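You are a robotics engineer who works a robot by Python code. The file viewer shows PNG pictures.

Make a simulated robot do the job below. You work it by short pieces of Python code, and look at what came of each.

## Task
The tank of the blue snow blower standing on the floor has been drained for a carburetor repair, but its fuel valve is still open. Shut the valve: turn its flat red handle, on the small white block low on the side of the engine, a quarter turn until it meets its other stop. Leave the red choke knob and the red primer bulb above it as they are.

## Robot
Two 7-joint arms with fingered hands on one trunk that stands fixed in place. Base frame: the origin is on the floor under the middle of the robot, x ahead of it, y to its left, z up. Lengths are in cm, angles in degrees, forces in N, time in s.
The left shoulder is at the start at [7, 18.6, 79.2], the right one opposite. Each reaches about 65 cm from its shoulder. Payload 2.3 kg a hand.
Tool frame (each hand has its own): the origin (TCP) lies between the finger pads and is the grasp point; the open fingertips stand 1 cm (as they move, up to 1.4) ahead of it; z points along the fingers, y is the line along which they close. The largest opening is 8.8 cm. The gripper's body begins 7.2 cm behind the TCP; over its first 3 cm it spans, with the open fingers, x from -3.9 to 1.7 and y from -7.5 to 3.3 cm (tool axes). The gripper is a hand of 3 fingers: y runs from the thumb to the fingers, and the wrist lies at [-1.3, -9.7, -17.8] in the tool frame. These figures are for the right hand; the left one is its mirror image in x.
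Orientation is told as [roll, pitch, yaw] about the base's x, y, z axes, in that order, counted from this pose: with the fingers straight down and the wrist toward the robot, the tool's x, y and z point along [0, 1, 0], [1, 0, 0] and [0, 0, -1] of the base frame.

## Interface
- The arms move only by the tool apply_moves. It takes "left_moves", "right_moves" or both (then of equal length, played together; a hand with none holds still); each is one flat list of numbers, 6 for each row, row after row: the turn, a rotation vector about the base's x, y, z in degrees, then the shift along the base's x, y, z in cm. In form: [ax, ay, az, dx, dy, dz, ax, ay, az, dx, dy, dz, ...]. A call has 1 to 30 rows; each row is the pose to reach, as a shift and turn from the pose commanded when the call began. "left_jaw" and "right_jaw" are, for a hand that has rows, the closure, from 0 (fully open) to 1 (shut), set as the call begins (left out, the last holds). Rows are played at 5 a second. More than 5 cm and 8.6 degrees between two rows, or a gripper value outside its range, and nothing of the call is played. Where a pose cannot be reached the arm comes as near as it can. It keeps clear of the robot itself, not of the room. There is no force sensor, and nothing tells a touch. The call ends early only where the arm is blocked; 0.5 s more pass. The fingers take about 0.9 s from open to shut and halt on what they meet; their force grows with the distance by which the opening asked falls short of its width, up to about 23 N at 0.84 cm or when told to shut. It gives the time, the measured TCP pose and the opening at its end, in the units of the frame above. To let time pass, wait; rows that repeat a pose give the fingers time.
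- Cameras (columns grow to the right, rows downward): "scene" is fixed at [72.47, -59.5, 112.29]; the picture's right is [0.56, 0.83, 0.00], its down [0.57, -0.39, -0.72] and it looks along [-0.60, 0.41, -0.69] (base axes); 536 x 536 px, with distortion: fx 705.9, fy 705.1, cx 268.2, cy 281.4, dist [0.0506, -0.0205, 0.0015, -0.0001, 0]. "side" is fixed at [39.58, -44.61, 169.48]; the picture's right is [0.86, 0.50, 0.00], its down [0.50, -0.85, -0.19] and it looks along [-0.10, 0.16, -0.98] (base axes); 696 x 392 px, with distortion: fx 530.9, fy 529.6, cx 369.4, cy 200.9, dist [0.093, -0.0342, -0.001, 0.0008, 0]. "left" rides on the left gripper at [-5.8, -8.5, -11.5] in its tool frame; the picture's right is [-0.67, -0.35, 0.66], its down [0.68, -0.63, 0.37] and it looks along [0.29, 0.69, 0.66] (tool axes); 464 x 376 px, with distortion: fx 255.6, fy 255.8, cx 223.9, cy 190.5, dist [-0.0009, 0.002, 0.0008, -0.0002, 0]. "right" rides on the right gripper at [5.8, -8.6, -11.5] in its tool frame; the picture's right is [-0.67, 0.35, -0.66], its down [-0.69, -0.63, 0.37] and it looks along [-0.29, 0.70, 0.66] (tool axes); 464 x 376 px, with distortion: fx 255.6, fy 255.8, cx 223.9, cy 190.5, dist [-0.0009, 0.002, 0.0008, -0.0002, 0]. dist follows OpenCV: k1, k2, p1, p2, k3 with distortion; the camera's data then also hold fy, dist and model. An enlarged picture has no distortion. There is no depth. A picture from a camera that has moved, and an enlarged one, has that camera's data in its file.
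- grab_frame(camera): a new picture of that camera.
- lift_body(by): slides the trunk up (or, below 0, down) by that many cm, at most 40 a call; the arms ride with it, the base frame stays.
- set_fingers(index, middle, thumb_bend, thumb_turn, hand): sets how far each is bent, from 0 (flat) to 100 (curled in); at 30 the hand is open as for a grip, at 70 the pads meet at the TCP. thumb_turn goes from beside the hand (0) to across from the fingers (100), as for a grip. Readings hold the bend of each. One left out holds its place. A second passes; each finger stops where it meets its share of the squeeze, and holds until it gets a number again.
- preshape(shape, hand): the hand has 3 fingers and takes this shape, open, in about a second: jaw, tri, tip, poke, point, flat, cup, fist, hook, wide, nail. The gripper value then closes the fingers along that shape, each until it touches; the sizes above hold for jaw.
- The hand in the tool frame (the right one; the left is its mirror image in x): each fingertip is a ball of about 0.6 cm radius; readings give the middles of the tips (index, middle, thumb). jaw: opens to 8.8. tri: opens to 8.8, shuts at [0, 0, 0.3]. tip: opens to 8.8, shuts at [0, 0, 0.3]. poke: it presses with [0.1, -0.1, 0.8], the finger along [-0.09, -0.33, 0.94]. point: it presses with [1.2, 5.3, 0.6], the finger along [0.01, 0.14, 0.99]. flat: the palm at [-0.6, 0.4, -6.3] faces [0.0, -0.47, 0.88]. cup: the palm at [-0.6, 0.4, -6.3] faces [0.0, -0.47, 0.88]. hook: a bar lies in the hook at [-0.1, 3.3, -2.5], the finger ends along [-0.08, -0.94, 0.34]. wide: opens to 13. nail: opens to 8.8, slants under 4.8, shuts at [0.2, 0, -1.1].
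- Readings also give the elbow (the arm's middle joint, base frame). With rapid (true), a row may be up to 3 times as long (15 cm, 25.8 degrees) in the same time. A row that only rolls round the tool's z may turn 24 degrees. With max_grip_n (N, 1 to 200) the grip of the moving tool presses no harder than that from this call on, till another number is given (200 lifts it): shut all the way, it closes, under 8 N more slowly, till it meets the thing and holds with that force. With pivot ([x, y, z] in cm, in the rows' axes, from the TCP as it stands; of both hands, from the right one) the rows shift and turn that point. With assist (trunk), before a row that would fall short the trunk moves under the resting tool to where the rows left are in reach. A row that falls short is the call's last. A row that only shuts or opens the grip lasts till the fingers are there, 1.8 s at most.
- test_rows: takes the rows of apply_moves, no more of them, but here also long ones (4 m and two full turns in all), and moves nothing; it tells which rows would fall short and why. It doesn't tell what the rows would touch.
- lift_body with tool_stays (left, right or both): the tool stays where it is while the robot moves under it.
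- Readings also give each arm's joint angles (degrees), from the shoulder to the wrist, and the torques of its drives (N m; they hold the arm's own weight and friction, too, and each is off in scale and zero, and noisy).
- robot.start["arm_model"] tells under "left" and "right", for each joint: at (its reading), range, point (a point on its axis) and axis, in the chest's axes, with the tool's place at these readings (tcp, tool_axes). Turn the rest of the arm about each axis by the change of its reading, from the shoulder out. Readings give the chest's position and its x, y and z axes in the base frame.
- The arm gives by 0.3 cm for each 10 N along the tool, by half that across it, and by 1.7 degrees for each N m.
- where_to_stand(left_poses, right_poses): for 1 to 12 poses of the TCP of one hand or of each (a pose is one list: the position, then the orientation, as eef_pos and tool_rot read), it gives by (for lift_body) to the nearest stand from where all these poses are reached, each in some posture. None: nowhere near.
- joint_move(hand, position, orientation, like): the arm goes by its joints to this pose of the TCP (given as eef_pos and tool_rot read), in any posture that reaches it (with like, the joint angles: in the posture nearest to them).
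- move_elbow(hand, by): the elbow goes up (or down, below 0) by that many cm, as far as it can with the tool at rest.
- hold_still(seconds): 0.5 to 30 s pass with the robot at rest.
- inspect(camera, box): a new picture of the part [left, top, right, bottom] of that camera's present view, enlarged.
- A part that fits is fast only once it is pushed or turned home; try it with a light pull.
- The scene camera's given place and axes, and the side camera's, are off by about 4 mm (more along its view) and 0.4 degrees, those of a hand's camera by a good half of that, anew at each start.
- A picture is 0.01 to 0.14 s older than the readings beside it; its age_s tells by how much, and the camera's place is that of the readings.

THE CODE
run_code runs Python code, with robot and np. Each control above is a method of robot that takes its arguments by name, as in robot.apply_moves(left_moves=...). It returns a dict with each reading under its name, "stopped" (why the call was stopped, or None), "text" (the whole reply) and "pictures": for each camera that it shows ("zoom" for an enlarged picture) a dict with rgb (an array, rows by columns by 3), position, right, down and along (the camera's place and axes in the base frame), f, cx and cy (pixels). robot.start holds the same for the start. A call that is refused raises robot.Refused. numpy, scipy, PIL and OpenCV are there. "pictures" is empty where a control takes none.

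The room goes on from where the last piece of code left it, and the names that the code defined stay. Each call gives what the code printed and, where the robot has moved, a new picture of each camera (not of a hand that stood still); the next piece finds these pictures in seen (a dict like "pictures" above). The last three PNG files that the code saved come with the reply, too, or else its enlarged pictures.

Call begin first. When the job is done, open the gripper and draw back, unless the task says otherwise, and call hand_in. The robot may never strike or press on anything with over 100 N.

Request:
begin()

```text
The code runs in /workdir/runs/start0.
time: 0.0
left_eef_pos: [32.56, -4.13, 68.05]
left_tool_rot: [0.2, 0.2, -0.1]
left_width: 8.77
left_shape: jaw
left_bend: [30.0, 30.0, 30.0, 97.0]
left_fingertips: [[-0.53, 4.87, 0.19], [0.88, 5.03, 0.25], [0.05, -5.0, 0.09]]
left_joint angles: [130.9, 1.1, 76.2, 116.1, 87.4, 76.0, -65.1]
left_joint torques: [5.27, 1.68, 1.75, -1.39, -0.44, 0.15, -0.02]
left_elbow: [24.48, 16.78, 93.49]
right_eef_pos: [29.14, -37.19, 75.13]
right_tool_rot: [0.1, 0.0, -0.1]
right_width: 8.75
right_shape: jaw
right_bend: [30.0, 30.0, 30.0, 97.0]
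right_fingertips: [[0.48, 4.9, 0.25], [-0.92, 5.01, 0.3], [0.04, -5.01, 0.12]]
right_joint angles: [152.4, -6.9, -78.8, 116.8, -109.8, 72.4, 75.7]
right_joint torques: [2.9, -1.7, -1.24, -2.03, 0.3, 0.12, 0.04]
right_elbow: [18.17, -18.08, 99.33]
trunk travel left (down, up): [-35.0, 49.0]
chest position: [0.21, -0.15, 79.16]
chest axes: [[1.0, 0.0004, -0.0035], [-0.0004, 1.0, 0.0021], [0.0035, -0.0021, 1.0]]
at 0 s; pictures: scene, right, left, side
```

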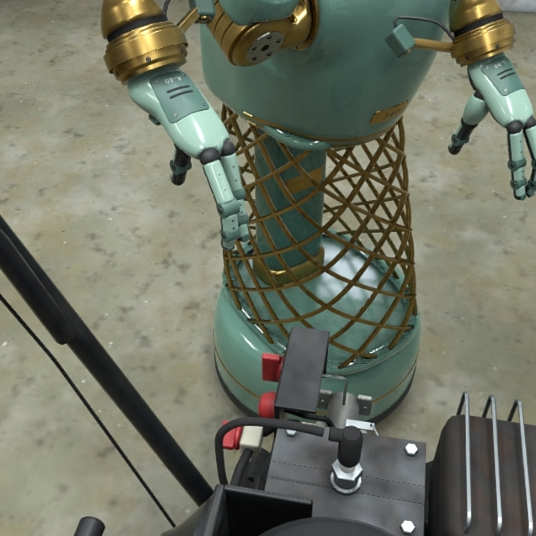

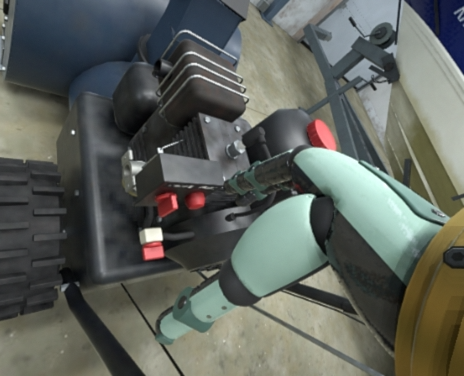

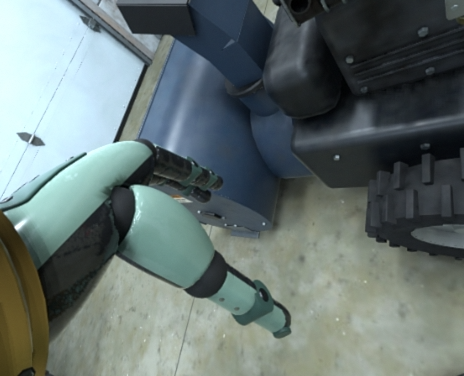

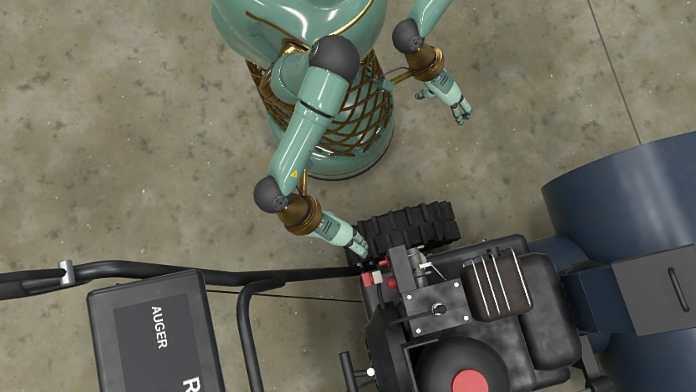

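```python
import numpy as np
from PIL import Image
print(robot.start.keys())
for k,v in robot.start['pictures'].items():
    print(k,{a:(b if a!='rgb' else b.shape) for a,b in v.items()})
print(robot.start['arm_model'])
a=robot.inspect(camera='scene',box=[200,330,330,480])
b=robot.inspect(camera='right',box=[120,170,230,280])
c=robot.inspect(camera='side',box=[340,235,420,315])
for n,x in zip('abc',(a,b,c)):
    print(x['text'])
    p=x['pictures']['zoom']
    print({a:(b if a!='rgb' else b.shape) for a,b in p.items()})
```

```text
dict_keys(['stopped', 'text', 'time', 'left_eef_pos', 'left_tool_rot', 'left_width', 'left_shape', 'left_bend', 'left_fingertips', 'left_joint angles', 'left_joint torques', 'left_elbow', 'right_eef_pos', 'right_tool_rot', 'right_width', 'right_shape', 'right_bend', 'right_fingertips', 'right_joint angles', 'right_joint torques', 'right_elbow', 'trunk travel left (down, up)', 'chest position', 'chest axes', 'pictures', 'arm_model'])
scene {'position': array([ 72.47, -59.5 , 112.29]), 'right': array([0.5618, 0.8273, 0.    ]), 'down': array([ 0.5722, -0.3886, -0.7222]), 'along': array([-0.5975,  0.4057, -0.6917]), 'f': 705.9, 'cx': 268.2, 'cy': 281.4, 'fy': 705.1, 'dist': array([ 0.0506, -0.0205,  0.0015, -0.0001,  0.    ]), 'model': 'radial', 'age_s': 0.061, 'rgb': (536, 536, 3)}
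right {'position': array([ 20.58, -31.49,  86.91]), 'right': array([ 0.3493, -0.6702,  0.6549]), 'down': array([-0.6303, -0.6851, -0.3651]), 'along': array([ 0.6934, -0.2853, -0.6617]), 'f': 255.6, 'cx': 223.9, 'cy': 190.5, 'fy': 255.8, 'dist': array([-0.0009,  0.002 ,  0.0008, -0.0002,  0.    ]), 'model': 'radial', 'age_s': 0.028, 'rgb': (376, 464, 3)}
left {'position': array([24.03, -9.89, 79.29]), 'right': array([-0.3481, -0.6693, -0.6564]), 'down': array([-0.6302,  0.6854, -0.3647]), 'along': array([ 0.694 ,  0.2867, -0.6604]), 'f': 255.6, 'cx': 223.9, 'cy': 190.5, 'fy': 255.8, 'dist': array([-0.0009,  0.002 ,  0.0008, -0.0002,  0.    ]), 'model': 'radial', 'age_s': 0.039, 'rgb': (376, 464, 3)}
side {'position': array([ 39.58, -44.61, 169.48]), 'right': array([0.8632, 0.5049, 0.    ]), 'down': array([ 0.4958, -0.8477, -0.1886]), 'along': array([-0.0952,  0.1628, -0.9821]), 'f': 530.9, 'cx': 369.4, 'cy': 200.9, 'fy': 529.6, 'dist': array([ 0.093 , -0.0342, -0.001 ,  0.0008,  0.    ]), 'model': 'radial', 'age_s': 0.078, 'rgb': (392, 696, 3)}
{'left': {'at': [130.94, 1.08, 76.22, 116.08, 87.37, 76.0, -65.09], 'range': [[-66.0, 170.0], [-23.0, 147.0], [-147.0, 147.0], [2.0, 144.0], [-164.0, 164.0], [-115.0, 115.0], [-172.0, 172.0]], 'point': [[6.72, 13.39, -0.03], [6.72, 18.76, -0.04], [11.89, 18.9, 4.47], [24.34, 16.99, 14.63], [24.87, 10.09, 12.86], [22.32, -2.57, 6.58], [25.65, -2.58, 2.2]], 'axis': [[0.0, -1.0, 0.0021], [-0.6579, 0.0016, 0.7531], [-0.7529, -0.0203, -0.6578], [0.6356, 0.2366, -0.7349], [0.1779, 0.8814, 0.4376], [0.7212, -0.4193, 0.5514], [-0.6065, 0.0022, 0.7951]], 'slides': [False, False, False, False, False, False, False], 'tcp': [32.11, -3.89, -11.14], 'tool_axes': [[-0.0004, 1.0, -0.0031], [1.0, 0.0004, 0.0059], [0.0059, -0.0031, -1.0]]}, 'right':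 {'at': [152.44, -6.89, -78.82, 116.76, -109.76, 72.36, 75.68], 'range': [[-66.0, 170.0], [-23.0, 147.0], [-147.0, 147.0], [2.0, 144.0], [-164.0, 164.0], [-115.0, 115.0], [-172.0, 172.0]], 'point': [[6.72, -13.06, 0.02], [6.72, -18.43, 0.03], [9.86, -17.59, 6.08], [17.69, -17.88, 20.24], [18.84, -24.89, 19.5], [18.79, -38.17, 14.02], [22.12, -38.18, 9.65]], 'axis': [[0.0, -1.0, 0.0021], [0.8881, -0.001, -0.4596], [0.4563, 0.1218, 0.8814], [0.8606, 0.1915, -0.472], [-0.0033, -0.9245, -0.3812], [0.7703, -0.2455, 0.5885], [0.6066, -0.0022, -0.795]], 'slides': [False, False, False, False, False, False, False], 'tcp': [28.58, -36.95, -3.71], 'tool_axes': [[-0.0002, 1.0, -0.0029], [1.0, 0.0002, 0.006], [0.006, -0.0029, -1.0]]}}
3.59 times; it has an f, cx and cy of its own
{'position': array([ 72.47, -59.5 , 112.29]), 'right': array([0.5618, 0.8273, 0.    ]), 'down': array([ 0.5722, -0.3886, -0.7222]), 'along': array([-0.5975,  0.4057, -0.6917]), 'f': 2536.0, 'cx': 279.4, 'cy': -174.8, 'age_s': 0.061, 'rgb': (536, 536, 3)}
3.46 times; it has an f, cx and cy of its own
{'position': array([ 20.58, -31.49,  86.91]), 'right': array([ 0.3493, -0.6702,  0.6549]), 'down': array([-0.6303, -0.6851, -0.3651]), 'along': array([ 0.6934, -0.2853, -0.6617]), 'f': 884.4, 'cx': 401.1, 'cy': 70.8, 'age_s': 0.028, 'rgb': (380, 464, 3)}
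4.88 times; it has an f, cx and cy of its own
{'position': array([ 39.58, -44.61, 169.48]), 'right': array([0.8632, 0.5049, 0.    ]), 'down': array([ 0.4958, -0.8477, -0.1886]), 'along': array([-0.0952,  0.1628, -0.9821]), 'f': 2591.1, 'cx': 296.3, 'cy': -166.9, 'age_s': 0.078, 'rgb': (390, 696, 3)}
at 0 s; pictures: 002_zoom.png, 003_zoom.png, 004_zoom.png
```

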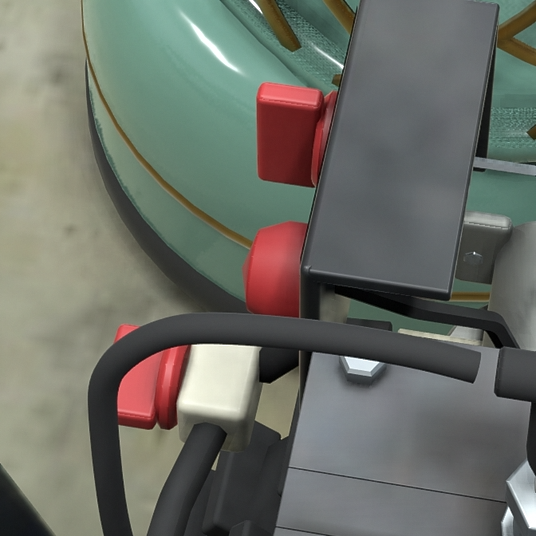

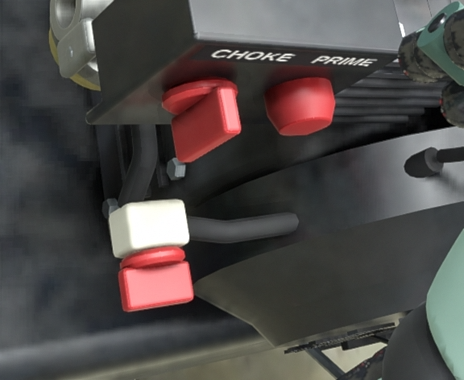

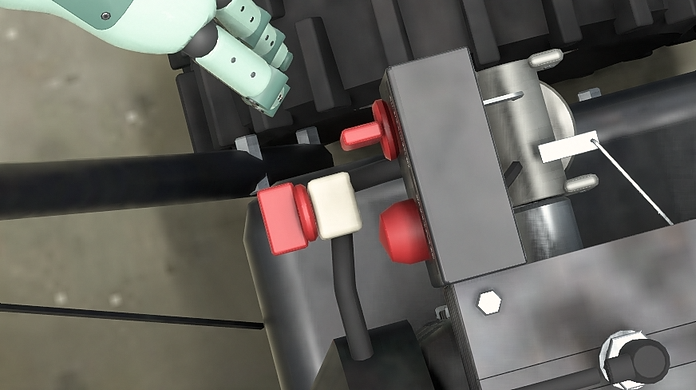

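```python
import cv2
from scipy.spatial.transform import Rotation as Rot
def ray(p,uv):
    u,v=uv
    x=(u-p['cx'])/p['f']; y=(v-p['cy'])/p.get('fy',p['f'])
    if 'dist' in p:
        K=np.array([[p['f'],0,p['cx']],[0,p.get('fy',p['f']),p['cy']],[0,0,1]])
        x,y=cv2.undistortPoints(np.array([[[u,v]]],float),K,np.array(p['dist']))[0,0]
    d=x*np.array(p['right'])+y*np.array(p['down'])+np.array(p['along'])
    return np.array(p['position'],float),d/np.linalg.norm(d)
def tri(*obs):
    A=np.zeros((3,3));b=np.zeros(3);rs=[ray(p,uv) for p,uv in obs]
    for o,d in rs:
        M=np.eye(3)-np.outer(d,d);A+=M;b+=M@o
    X=np.linalg.solve(A,b)
    return X.round(2),[round(float(np.linalg.norm(np.cross(X-o,d))),2) for o,d in rs]
def proj(p,X):
    X=np.atleast_2d(np.array(X,float))-np.array(p['position'])
    c=np.stack([X@p['right'],X@p['down'],X@p['along']],1)
    K=np.array([[p['f'],0,p['cx']],[0,p.get('fy',p['f']),p['cy']],[0,0,1]])
    uv,_=cv2.projectPoints(c,np.zeros(3),np.zeros(3),K,np.array(p.get('dist',np.zeros(5)),float))
    return uv[:,0]
Zs,Zr,Zt=[x['pictures']['zoom'] for x in (a,b,c)]
# handle's outer top corners
print('near corner',tri((Zs,(121,326)),(Zr,(124,310)),(Zt,(259,191))))
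print('far corner',tri((Zs,(117,420)),(Zr,(191,300)),(Zt,(275,254))))
print('block top',tri((Zs,(222,372)),(Zr,(156,226)),(Zt,(334,205))))
print('choke tip top',tri((Zs,(260,88)),(Zr,(238,131)),(Zt,(343,139))))
print('primer tip',tri((Zs,(247,270)),(Zr,(302,122)),(Zt,(382,236))))
print('box corner',tri((Zs,(305,268)),(Zr,(402,50)),(Zt,(446,287))))
print('box corner near',tri((Zr,(192,40)),(Zt,(391,68))))
```

```text
near corner (array([ 35.22, -40.19,  53.03]), [0.51, 0.46, 0.16])
far corner (array([ 37.42, -42.13,  52.91]), [0.91, 0.69, 0.35])
block top (array([ 38.47, -39.04,  53.77]), [0.61, 0.5, 0.21])
choke tip top (array([ 37.6 , -37.06,  63.56]), [0.54, 0.46, 0.25])
primer tip (array([ 41.  , -39.53,  61.8 ]), [0.39, 0.25, 0.31])
box corner (array([ 44.01, -40.06,  65.43]), [0.49, 0.33, 0.19])
box corner near (array([ 37.56, -33.99,  65.45]), [0.26, 0.26])
at 0 s; pictures: none, as the robot has not moved
```

```python
P=robot.start['pictures']
def plane(p,uv1,uv2):
    o,d1=ray(p,uv1);_,d2=ray(p,uv2);n=np.cross(d1,d2);return o,n/np.linalg.norm(n)
def hit(p,uv,pl):
    o,d=ray(p,uv);t=(pl[0]-o)@pl[1]/(d@pl[1]);return (o+t*d).round(1)
for k in P: Image.fromarray(P[k]['rgb']).resize((P[k]['rgb'].shape[1]*2,P[k]['rgb'].shape[0]*2),Image.LANCZOS).save(f'st_{k}.png') if k!='left' else None
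pl=plane(P['scene'],(10,250),(200,492))
for uv in [(355,270),(300,273),(250,277),(200,274),(150,270)]: print(uv,hit(P['side'],uv,pl))
for uv in [(72,292),(100,335),(125,372)]: print(uv,hit(P['right'],uv,pl))
pl=plane(P['scene'],(0,295),(172,524))
for uv in [(360,301),(300,297),(210,290)]: print('cable',uv,hit(P['side'],uv,pl))
for uv in [(122,285),(182,374)]: print('cable',uv,hit(P['right'],uv,pl))
```

```text
(355, 270) [ 31.9 -39.1  26.1]
(300, 273) [ 23.3 -46.7  52.5]
(250, 277) [ 18.1 -51.7  69.7]
(200, 274) [ 12.8 -54.7  79.6]
(150, 270) [  8.3 -57.   87.3]
(72, 292) [ 32.4 -39.4  27.3]
(100, 335) [ 26.7 -44.1  43.7]
(125, 372) [ 23.9 -46.6  52.2]
cable (360, 301) [ 37.3 -45.4  32.7]
cable (300, 297) [ 26.3 -51.   54.7]
cable (210, 290) [ 14.8 -56.4  76.3]
cable (122, 285) [ 37.1 -45.4  32.6]
cable (182, 374) [ 26.1 -51.3  56.3]
at 0 s; pictures: st_scene.png, st_right.png, st_side.png
```

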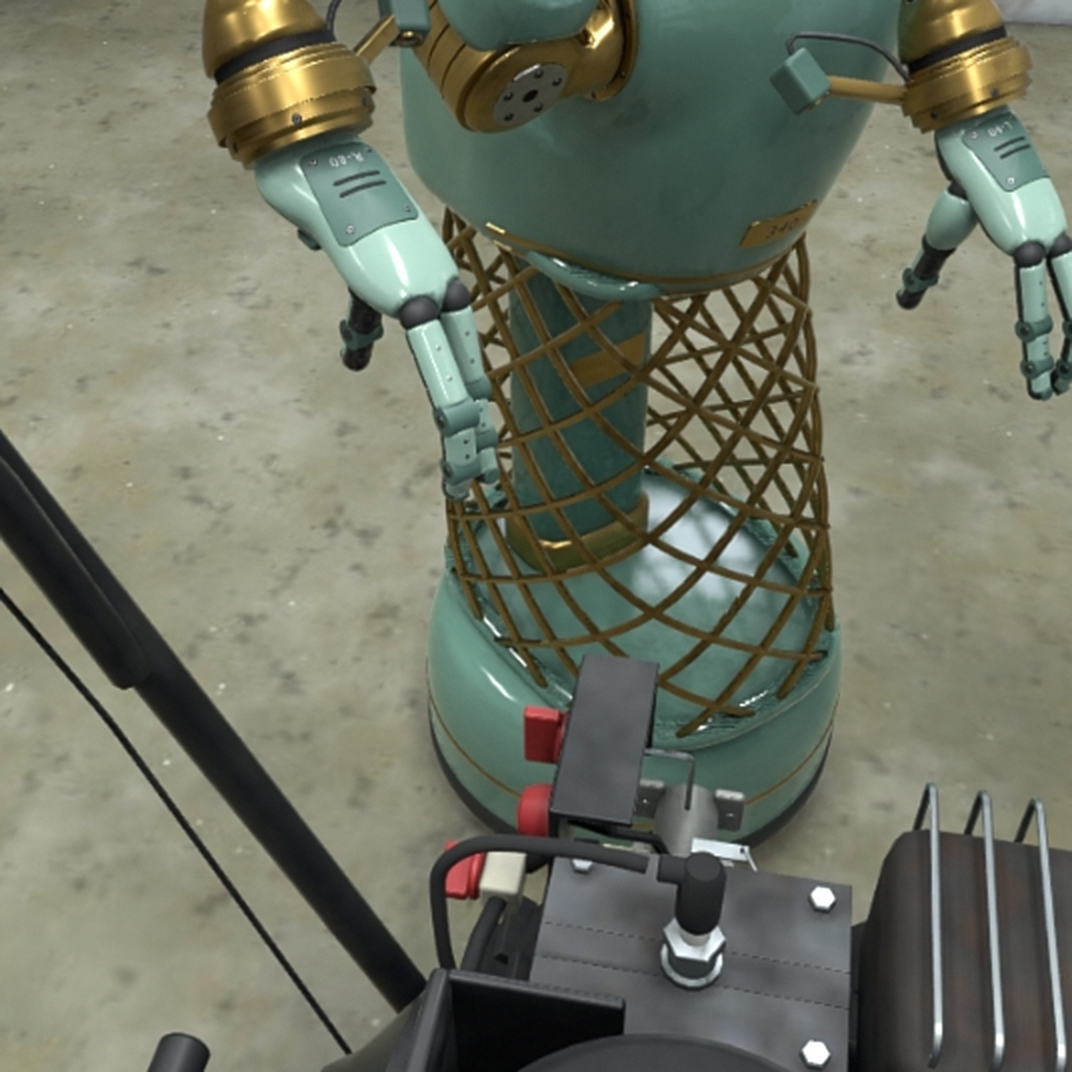

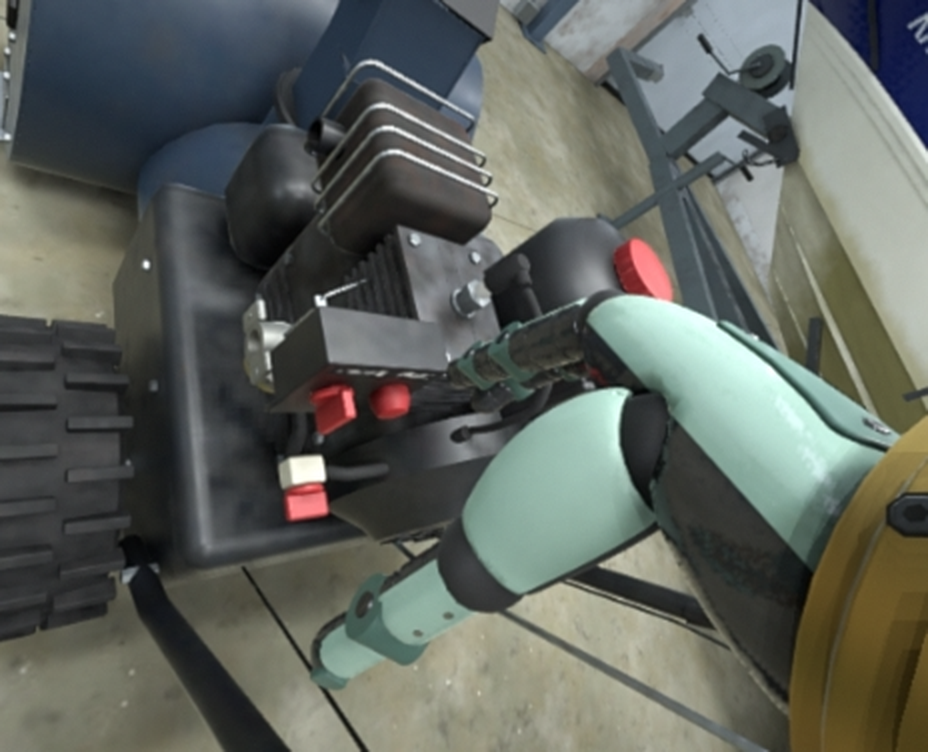

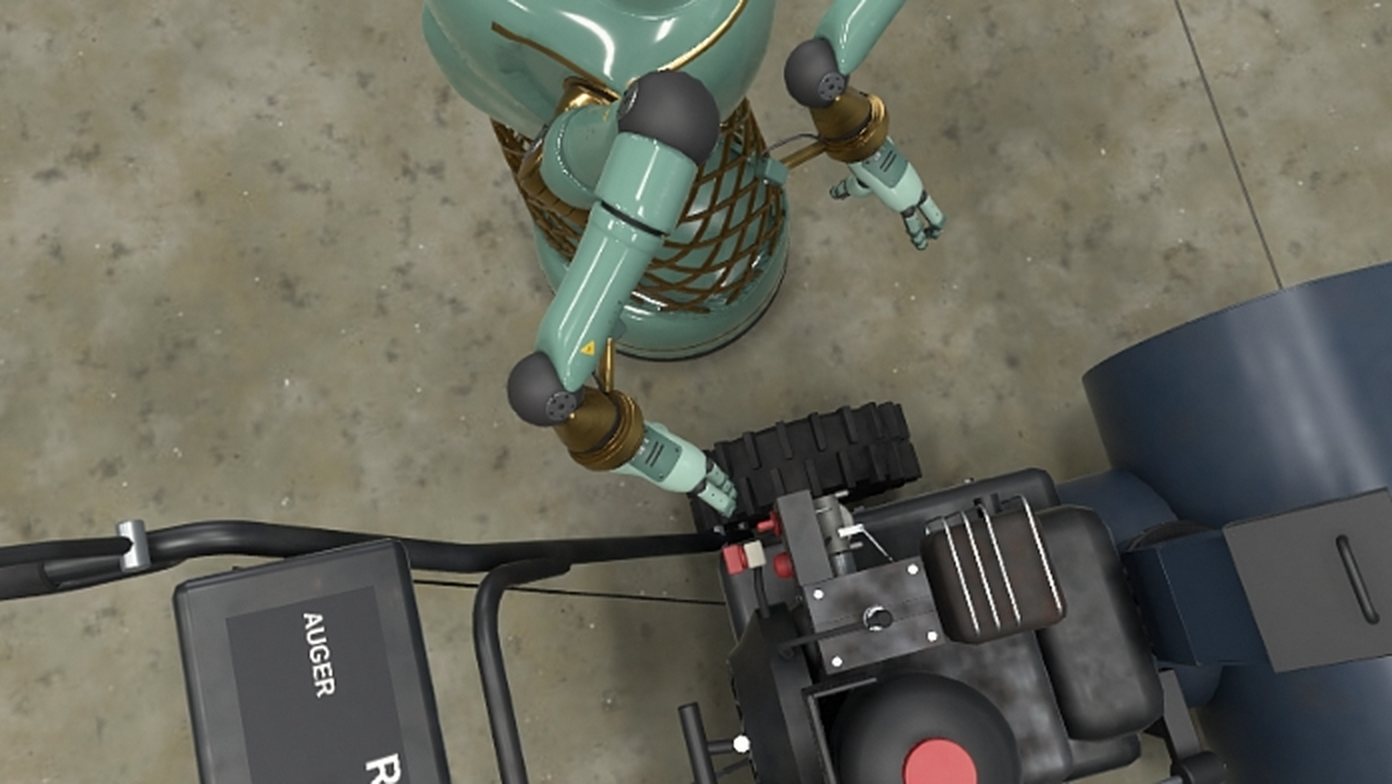

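```python
R0=np.array([[0,1,0],[1,0,0],[0,0,-1.]]).T
def rpy2R(r): return Rot.from_euler('xyz',r,degrees=True).as_matrix()@R0
def R2rpy(R): return Rot.from_matrix(R@R0.T).as_euler('xyz',degrees=True)
AM=robot.start['arm_model']['right']
def fk(q,st):
    C=np.array(st['chest axes']).T; c=np.array(st['chest position'])
    R=np.eye(3);t=np.zeros(3);pts=[]
    for i in range(7):
        p=np.array(AM['point'][i]);ax=np.array(AM['axis'][i]);ax/=np.linalg.norm(ax)
        pts.append(c+C@(R@p+t))
        Ri=Rot.from_rotvec(ax*np.radians(q[i]-AM['at'][i])).as_matrix()
        t=t+R@(p-Ri@p);R=R@Ri
    return np.array(pts),c+C@(R@np.array(AM['tcp'])+t),C@R@np.array(AM['tool_axes']).T
last=robot.start
V=np.array([36.7,-40.7,52.7]); N=np.array([-0.732,-0.681,0]);N/=np.linalg.norm(N); S=np.array([N[1],-N[0],0]); Z=np.array([0,0,1.])
print(S)
def vf(p): d=np.array(p)-V; return np.stack([d@N,d@S,d@Z],-1).round(2)
def bf(n,s,z): return V+n*N+s*S+z*Z
def gripR(a,th):
    # a: slant from the axis toward the handle's near end; th: handle's turn, clockwise seen from outside (near end up)
    a=np.radians(a);th=np.radians(th)
    h=np.cos(th)*S+np.sin(th)*Z; y=-np.sin(th)*S+np.cos(th)*Z
    z=-(np.cos(a)*N+np.sin(a)*h)
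    return np.stack([np.cross(y,z),y,z],1)
def rows_to(way,st=None,step=2.5,ang=6):
    st=st or last
    p0=np.array(st['right_eef_pos']);Ra=rpy2R(st['right_tool_rot'])
    rows=[];pp,Rp=p0,Ra
    for p,R in way:
        rv=Rot.from_matrix(R@Rp.T).as_rotvec()
        k=int(max(1,np.ceil(np.linalg.norm(p-pp)/step),np.ceil(np.degrees(np.linalg.norm(rv))/ang)))
        for i in range(1,k+1):
            Ri=Rot.from_rotvec(rv*i/k).as_matrix()@Rp; pi=pp+(p-pp)*i/k
            rows.append(list(Rot.from_matrix(Ri@Ra.T).as_rotvec(degrees=True))+list(pi-p0))
        pp,Rp=p,R
    return [float(round(x,3)) for r in rows for x in r]
print(fk(last['right_joint angles'],last))
print(vf(last['right_eef_pos']))
for a_,th in [(55,0),(55,45),(55,90),(45,90),(55,-45)]:
    R=gripR(a_,th);print(a_,th,R2rpy(R).round(1))
    print(robot.where_to_stand(right_poses=[list(V)+list(R2rpy(R))])['text'])
rows=rows_to([(bf(5,6,7),gripR(45,80))])
print(len(rows)//6,robot.test_rows(right_moves=rows))
```

```text
[-0.68114135  0.73215194  0.        ]
(array([[  6.935294  , -13.207354  ,  79.129054  ],
       [  6.93747611, -18.577375  ,  79.127777  ],
       [ 10.10246419, -17.74763241,  85.16621454],
       [ 17.9927185 , -18.06125469,  99.29236359],
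       [ 19.14266185, -25.06871524,  98.52837255],
       [ 19.07471811, -38.33389763,  93.01269378],
       [ 22.38351678, -38.3259327 ,  88.62656013]]), array([ 28.77765204, -37.04420937,  75.23963026]), array([[-1.06415916e-03,  1.00002301e+00,  1.15355828e-03],
       [ 1.00000579e+00,  1.03877082e-03,  5.61447787e-04],
       [ 5.60022953e-04,  1.15388132e-03, -1.00002971e+00]]))
[ 3.14  7.72 22.43]
solution.py:74: UserWarning: Gimbal lock detected. Setting third angle to zero since it is not possible to uniquely determine all angles.
55 0 [-12.1 -90.    0. ]
by: -10.0
55 45 [ 35.  -45.  -47.1]
by: 0.0
55 90 [ 35.    0.  -47.1]
by: 0.0
45 90 [ 45.    0.  -47.1]
by: 0.0
55 -45 [-145.   -45.   132.9]
by: -30.0
11 {'stopped': None, 'text': 'every row is in reach\nright fingertips at the last pose, as now bent (base frame): [[32.5, -42.9, 60.9], [32.0, -43.7, 59.8], [25.5, -36.1, 58.9]]', 'every row is in reach': '', 'right fingertips at the last pose, as now bent (base frame)': [[32.5, -42.9, 60.9], [32.0, -43.7, 59.8], [25.5, -36.1, 58.9]], 'pictures': {}}
at 0 s; pictures: scene, side
```

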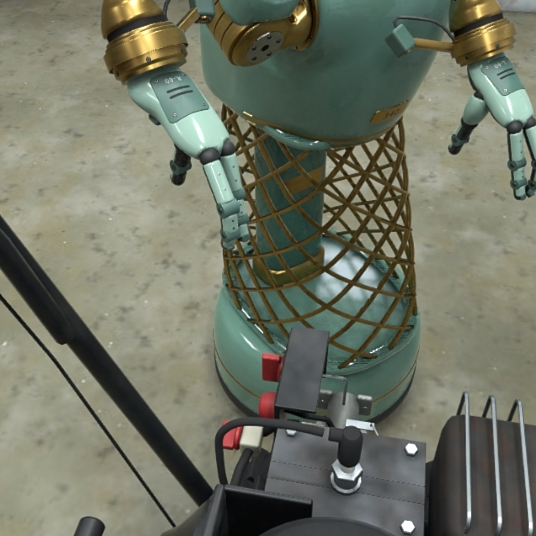

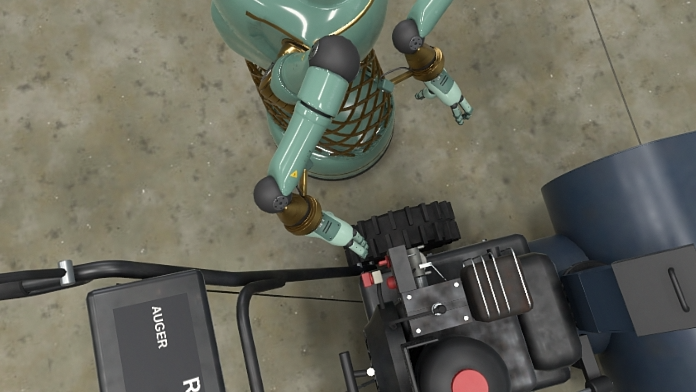

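```python
def go(way,step=2.5,ang=6,**kw):
    global last
    rows=rows_to(way,step=step,ang=ang)
    r=robot.apply_moves(right_moves=rows,**kw); last=r; show(r); return r
def show(r):
    pts,_,_=fk(r['right_joint angles'],r)
    print('t',r['time'],'stopped',r['stopped'],'tcp',r['right_eef_pos'],vf(r['right_eef_pos']),'rot',r['right_tool_rot'],'w',r['right_width'])
    print(' q',r['right_joint angles'],'tau',r['right_joint torques'],'chest',r['chest position'])
    print(' elbow',vf(pts[3]),'wrist',vf(pts[5]),'bend',r['right_bend'],'tips',r['right_fingertips'])
r=go([(bf(6,8,15),gripR(65,85)),(bf(5,6,7),gripR(45,80))])
print(r['pictures'].keys())
```

```text
t 3.7 stopped None tcp [28.88, -39.49, 59.91] [4.9  6.21 7.21] rot [44.8, -10.3, -47.2] w 8.76
 q [148.2, 47.9, -66.0, 127.6, -67.1, 76.0, 54.6] tau [2.22, -4.4, -0.24, -0.35, 0.03, 0.55, -0.01] chest [0.27, -0.35, 79.14]
 elbow [13.45 17.32 37.59] wrist [18.42 18.01 16.94] bend [30.0, 30.0, 30.0, 97.0] tips [[0.48, 4.9, 0.25], [-0.92, 5.01, 0.3], [0.04, -5.01, 0.12]]
dict_keys([])
at 4 s; pictures: scene, right, side
```

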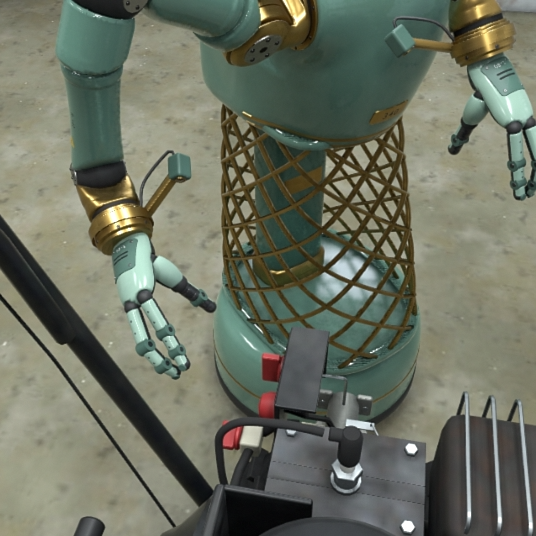

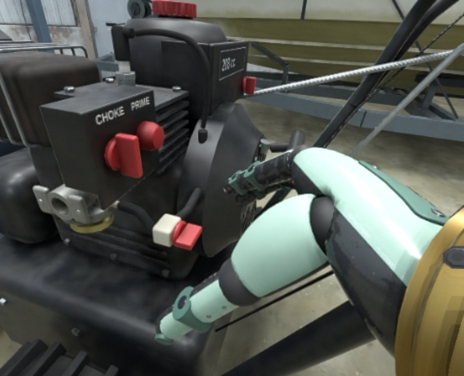

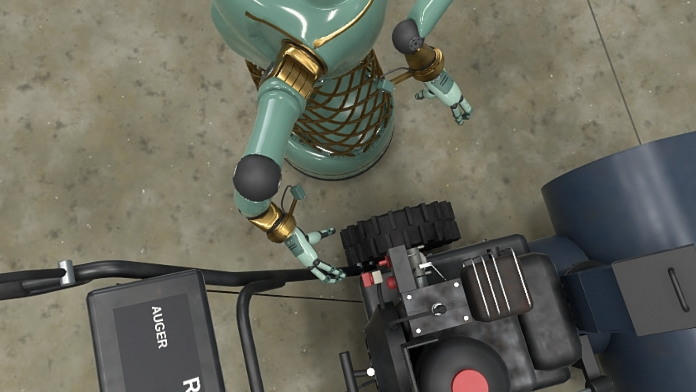

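```python
Z1=robot.inspect(camera='right',box=[142,200,216,260])['pictures']['zoom']
Z1b=robot.inspect(camera='right',box=[80,90,280,270])['pictures']['zoom']
V1=seen['right']
print({a:b for a,b in Z1.items() if a!='rgb'})
```

```text
{'position': array([ 18.67, -34.46,  70.51]), 'right': array([-0.4529, -0.8898,  0.0571]), 'down': array([-0.5006,  0.2007, -0.8421]), 'along': array([ 0.7378, -0.4099, -0.5363]), 'f': 1601.8, 'cx': 513.4, 'cy': -57.2, 'age_s': 0.023}
at 4 s; pictures: 014_zoom.png, 015_zoom.png
```

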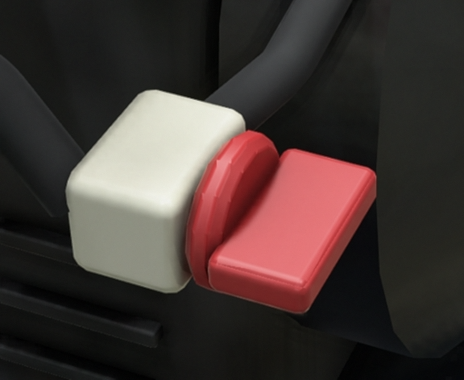

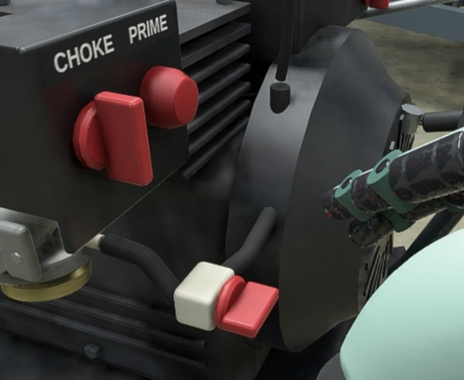

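```python
obs={'no':[(Z1,(309,286)),(Zr,(127,311)),(Zt,(258,190))],
'ni':[(Z1,(208,264)),(Zr,(123,271)),(Zt,(292,181))],
'fo':[(Z1,(377,172)),(Zr,(193,301)),(Zt,(274,256))],
'fi':[(Z1,(285,149)),(Zr,(189,261)),(Zt,(309,247))]}
for k,o in obs.items():
    for sub in [(0,1),(0,2),(0,1,2)]:
        X,e=tri(*[o[i] for i in sub]);print(k,sub,X,vf(X),e)
# calibrate fixed cameras against fingertips
def tips(r):
    R=rpy2R(r['right_tool_rot']);return np.array(r['right_eef_pos'])+np.array(r['right_fingertips'])@R.T
zs=robot.inspect(camera='scene',box=[120,270,300,460])['pictures']['zoom']
zt=robot.inspect(camera='side',box=[295,220,405,300])['pictures']['zoom']
def mark(p,pts,name,rad=None,sc=2):
    im=cv2.resize(p['rgb'],None,fx=sc,fy=sc,interpolation=cv2.INTER_CUBIC)
    for X in pts:
        uv=(proj(p,X)[0]+.5)*sc-.5
        rr=3 if rad is None else int(rad*p['f']*sc/((X-p['position'])@p['along']))
        cv2.circle(im,tuple(int(round(x)) for x in uv),rr,(255,255,0),1)
    Image.fromarray(im).save(name)
mark(zs,tips(last),'m1.png',.6);mark(zt,tips(last),'m2.png',.6);mark(V1,tips(last),'m3.png',.6)
```

```text
no (0, 1) [ 35.01 -40.57  53.33] [1.15 1.25 0.63] [0.1, 0.1]
no (0, 2) [ 34.96 -40.3   53.43] [1.   1.48 0.73] [0.14, 0.14]
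no (0, 1, 2) [ 34.93 -40.4   53.52] [1.09 1.43 0.82] [0.08, 0.22, 0.25]
ni (0, 1) [ 36.24 -39.48  53.15] [-0.49  1.21  0.45] [0.16, 0.16]
ni (0, 2) [ 36.08 -39.16  53.32] [-0.6   1.55  0.62] [0.11, 0.11]
ni (0, 1, 2) [ 36.06 -39.29  53.45] [-0.49  1.47  0.75] [0.11, 0.28, 0.23]
fo (0, 1) [ 37.18 -42.66  53.14] [ 0.98 -1.76  0.44] [0.17, 0.17]
fo (0, 2) [ 37.06 -42.36  53.27] [ 0.87 -1.46  0.57] [0.06, 0.06]
fo (0, 1, 2) [ 37.03 -42.48  53.38] [ 0.97 -1.53  0.68] [0.11, 0.26, 0.18]
fi (0, 1) [ 38.52 -41.58  52.96] [-0.73 -1.88  0.26] [0.19, 0.19]
fi (0, 2) [ 38.21 -41.22  53.24] [-0.75 -1.41  0.54] [0.05, 0.05]
fi (0, 1, 2) [ 38.21 -41.35  53.38] [-0.66 -1.5   0.68] [0.16, 0.29, 0.17]
at 4 s; pictures: m1.png, m2.png, m3.png
```

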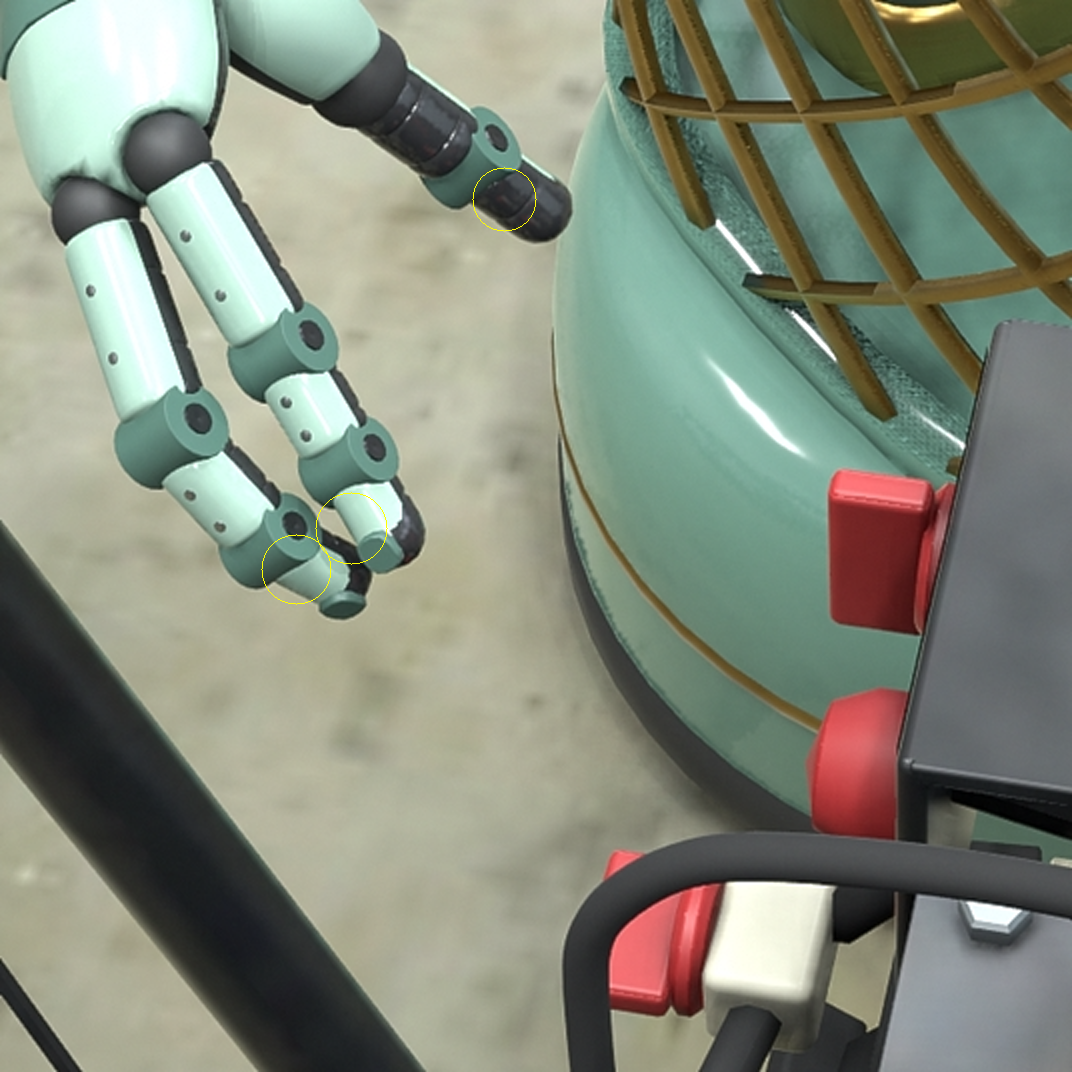

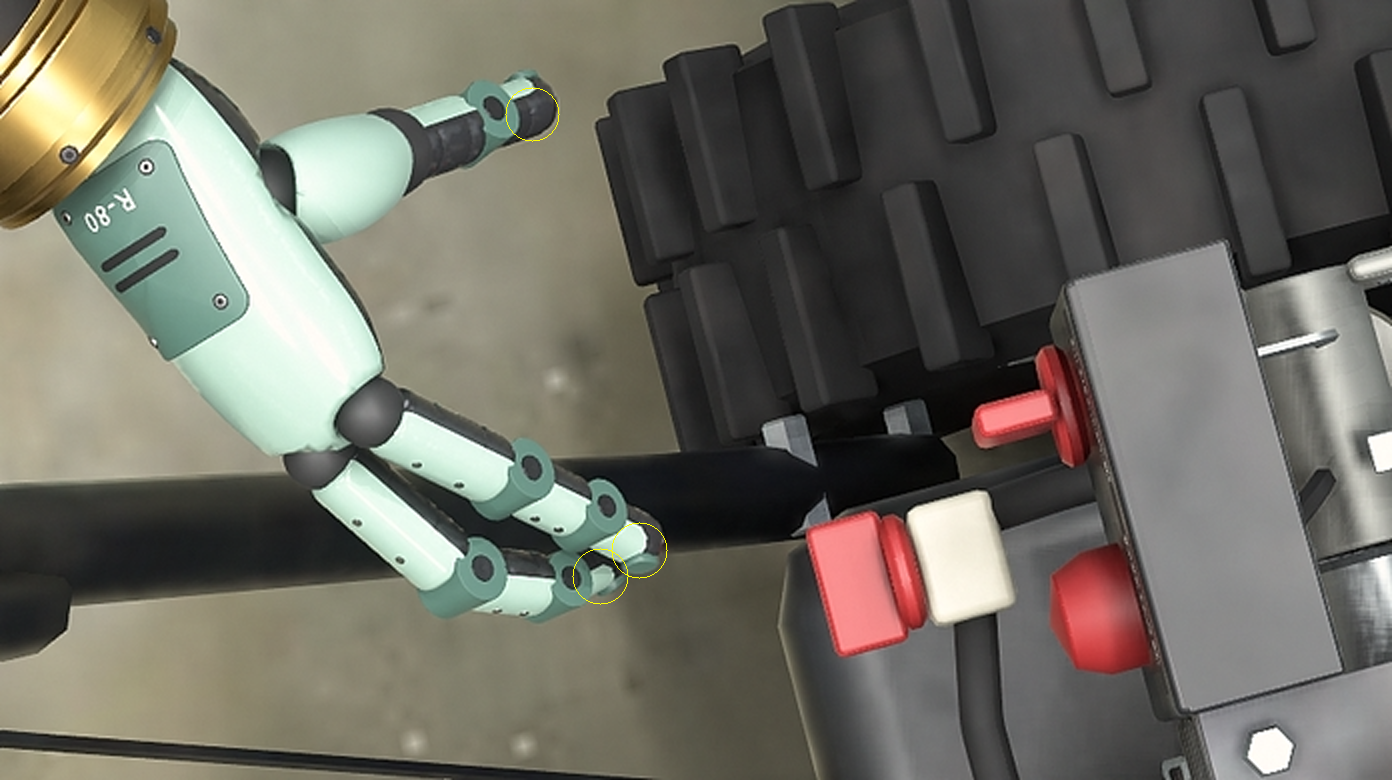

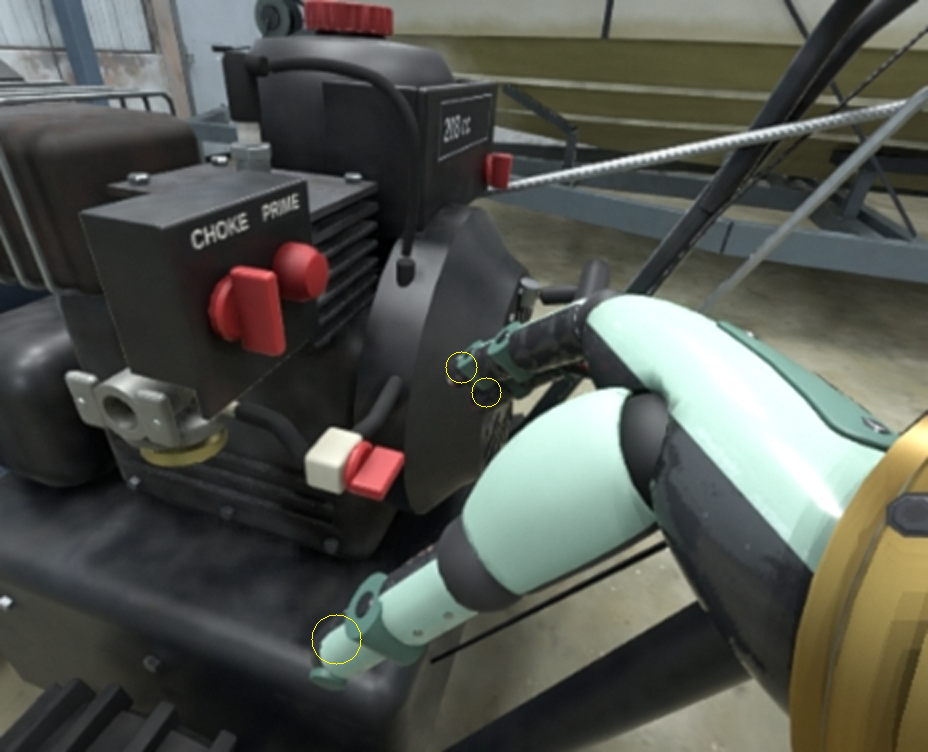

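```python
V=np.array([36.55,-40.85,52.9])
def pokeR(a,t):
    a=np.radians(a)
    z=-(np.cos(a)*N+np.sin(a)*S); y=np.sin(a)*N-np.cos(a)*S
    R=np.stack([np.cross(y,z),y,z],1)
    # tilt about N so that S goes toward Z
    ax=np.cross(S,Z)
    return Rot.from_rotvec(ax*np.radians(t)).as_matrix()@R
last=robot.preshape(shape='poke',hand='right');show(last)
for a_,t_ in [(50,0),(45,10),(45,20)]:
    R=pokeR(a_,t_);print(a_,t_,R2rpy(R).round(1),'cam',vf(V+R@[5.8,-8.6,-11.5]),'ring',vf(V+R@[-1.3,-6.4,-13.4]),'wrist',vf(V+R@[-1.3,-9.7,-17.8]),'finger from',vf(V-R@[-.09,-.33,.94]))
    print(robot.test_rows(right_moves=rows_to([(bf(3,6,2),R),(bf(0,1,-1),R)]))['text'])
```

```text
t 5.3 stopped None tcp [28.87, -39.48, 59.9] [4.69 6.23 7.  ] rot [44.8, -10.3, -47.2] w 0.0
 q [148.2, 47.9, -66.0, 127.6, -67.1, 76.0, 54.6] tau [1.7, -4.03, -0.37, -0.55, -0.02, 0.47, 0.06] chest [0.27, -0.35, 79.14]
 elbow [13.24 17.33 37.39] wrist [18.21 18.02 16.74] bend [66.0, 92.0, 100.0, 91.0] tips [[0.13, 0.59, 0.4], [-0.79, -0.32, -3.79], [1.06, 0.22, -3.13]]
50 0 [ 90.   -0.  -97.1] cam [ 0.8  14.34  5.8 ] ring [ 3.71 14.38 -1.3 ] wrist [ 4.01 19.87 -1.3 ] finger from [0.86 0.51 0.09]
every row is in reach
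right fingertips at the last pose, as now bent (base frame): [[36.2, -40.9, 51.9], [32.1, -39.6, 51.0], [32.7, -40.2, 52.9]]
45 10 [ 82.9   7.1 -92.5] cam [ 2.05 12.99  8.18] ring [ 4.95 14.01  1.15] wrist [ 5.73 19.38  2.1 ] finger from [0.9  0.41 0.16]
every row is in reach
right fingertips at the last pose, as now bent (base frame): [[36.2, -40.9, 51.8], [32.0, -39.9, 51.5], [32.9, -40.6, 53.2]]
45 20 [ 75.6  14.  -93.8] cam [ 2.05 11.37 10.31] ring [ 4.95 13.6   3.57] wrist [ 5.73 18.72  5.43] finger from [0.9  0.37 0.23]
every row is in reach
right fingertips at the last pose, as now bent (base frame): [[36.2, -40.8, 51.7], [32.0, -39.8, 52.0], [33.1, -40.8, 53.5]]
at 5 s; pictures: scene, right, side
```

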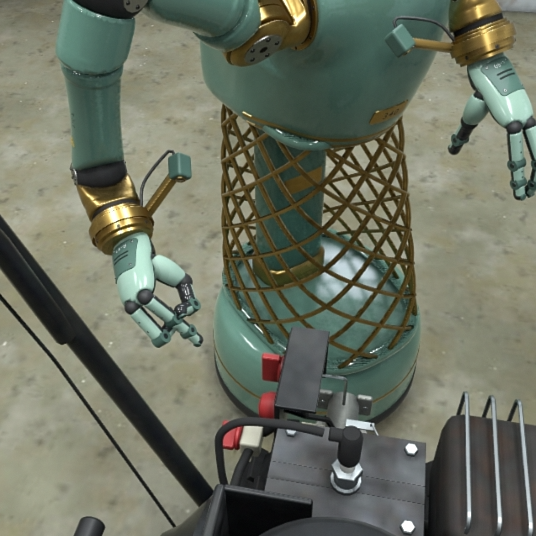

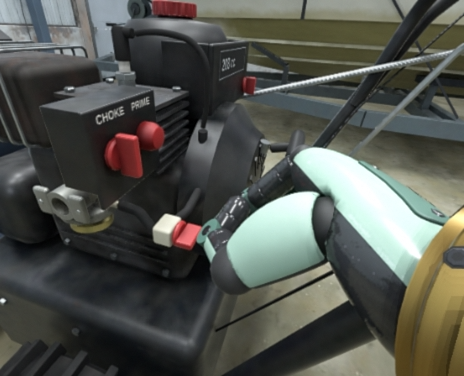

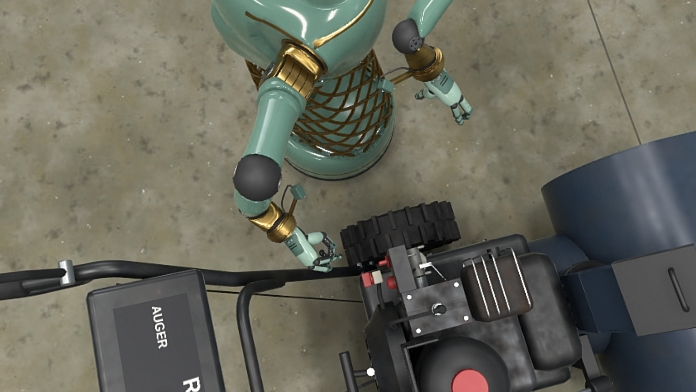

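```python
RP=pokeR(48,5)
r=go([(bf(4,7,4),RP)],step=2,ang=5)
r=go([(bf(3,4,0),RP)],step=1.5,ang=5)
```

```text
t 8.2 stopped None tcp [28.76, -38.7, 56.75] [4.24 6.88 3.85] rot [86.3, 3.1, -94.8] w 0.0
 q [150.6, 103.0, -43.9, 126.1, -53.7, 100.7, 42.8] tau [0.98, -3.67, 1.18, 0.72, -0.48, 0.44, 0.03] chest [0.22, -0.34, 79.14]
 elbow [22.92 21.52 19.52] wrist [ 9.07 26.66  4.25] bend [71.0, 93.0, 100.0, 100.0] tips [[0.24, 0.08, 0.31], [-0.75, -0.31, -4.08], [0.48, -0.2, -3.38]]
t 9.4 stopped None tcp [31.85, -39.94, 52.95] [2.82 3.87 0.05] rot [86.7, 3.6, -95.4] w 0.0
 q [154.8, 114.7, -37.9, 111.1, -55.7, 87.2, 41.2] tau [0.32, -4.04, 1.33, 1.14, -0.36, 0.41, -0.04] chest [0.19, -0.21, 79.37]
 elbow [22.49 23.68 15.82] wrist [ 7.64 23.84  0.63] bend [71.0, 93.0, 100.0, 100.0] tips [[0.24, 0.08, 0.31], [-0.75, -0.31, -4.08], [0.48, -0.2, -3.38]]
at 9 s; pictures: scene, right, side
```

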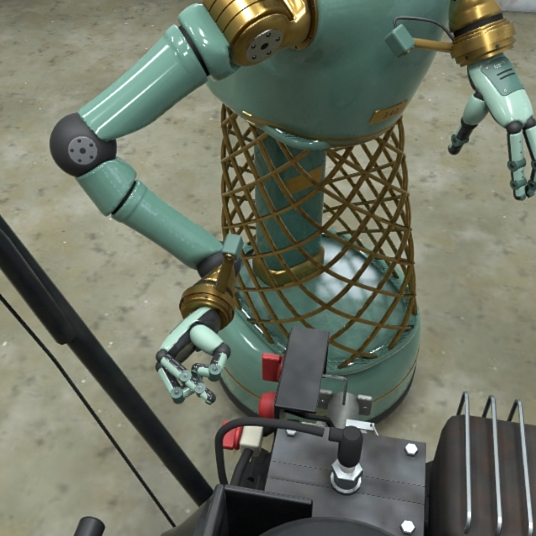

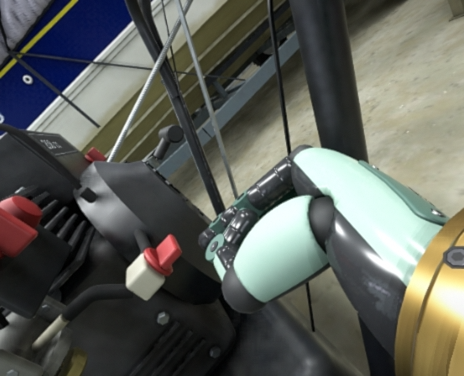

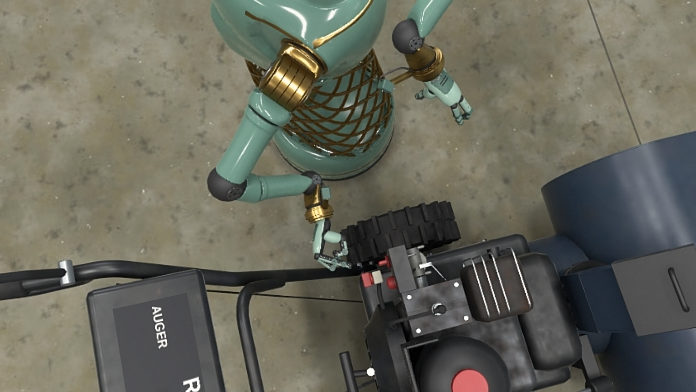

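```python
def blade(th,Vc=None):
    Vc=V if Vc is None else Vc
    th=np.radians(th);h=np.cos(th)*S+np.sin(th)*Z;y=-np.sin(th)*S+np.cos(th)*Z
    return np.array([Vc+a*N*.8+b*h*1.5+c*y*.35 for a in(-1,1) for b in(-1,1) for c in(-1,1)])
def look(th=0,save=True,over=True):
    out={}
    full=robot.grab_frame(camera='right')['pictures']['right']
    ims=[]
    for cam,half in (('right',48),('side',30),('scene',48)):
        p=full if cam=='right' else P[cam]
        u,v=proj(p,bf(.6,.6,0))[0]
        W,H=p['rgb'].shape[1],p['rgb'].shape[0]
        z=robot.inspect(camera=cam,box=[int(u-half*W/H),int(v-half),int(u+half*W/H),int(v+half)])['pictures']['zoom'];out[cam]=z
        sc=2 if cam=='right' else 1.5
        im=cv2.resize(z['rgb'],None,fx=sc,fy=sc,interpolation=cv2.INTER_CUBIC)
        if over:
            B=(proj(z,blade(th))+.5)*sc-.5
            for i in range(8):
                for k in (1,2,4):
                    if i&k==0: cv2.line(im,tuple(B[i].round().astype(int).tolist()),tuple(B[i|k].round().astype(int).tolist()),(0,255,255),1)
            X=tips(last)[0];uv=(proj(z,X)[0]+.5)*sc-.5
            cv2.circle(im,tuple(uv.round().astype(int).tolist()),int(.6*z['f']*sc/((X-z['position'])@z['along'])),(255,255,0),1)
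        Image.fromarray(im).save(f'l_{cam}.png')
    print('tip',vf(tips(last)[0]))
    return out
L2=look()
```

```text
tip [2.68 3.56 0.27]
at 9 s; pictures: l_right.png, l_side.png, l_scene.png
```

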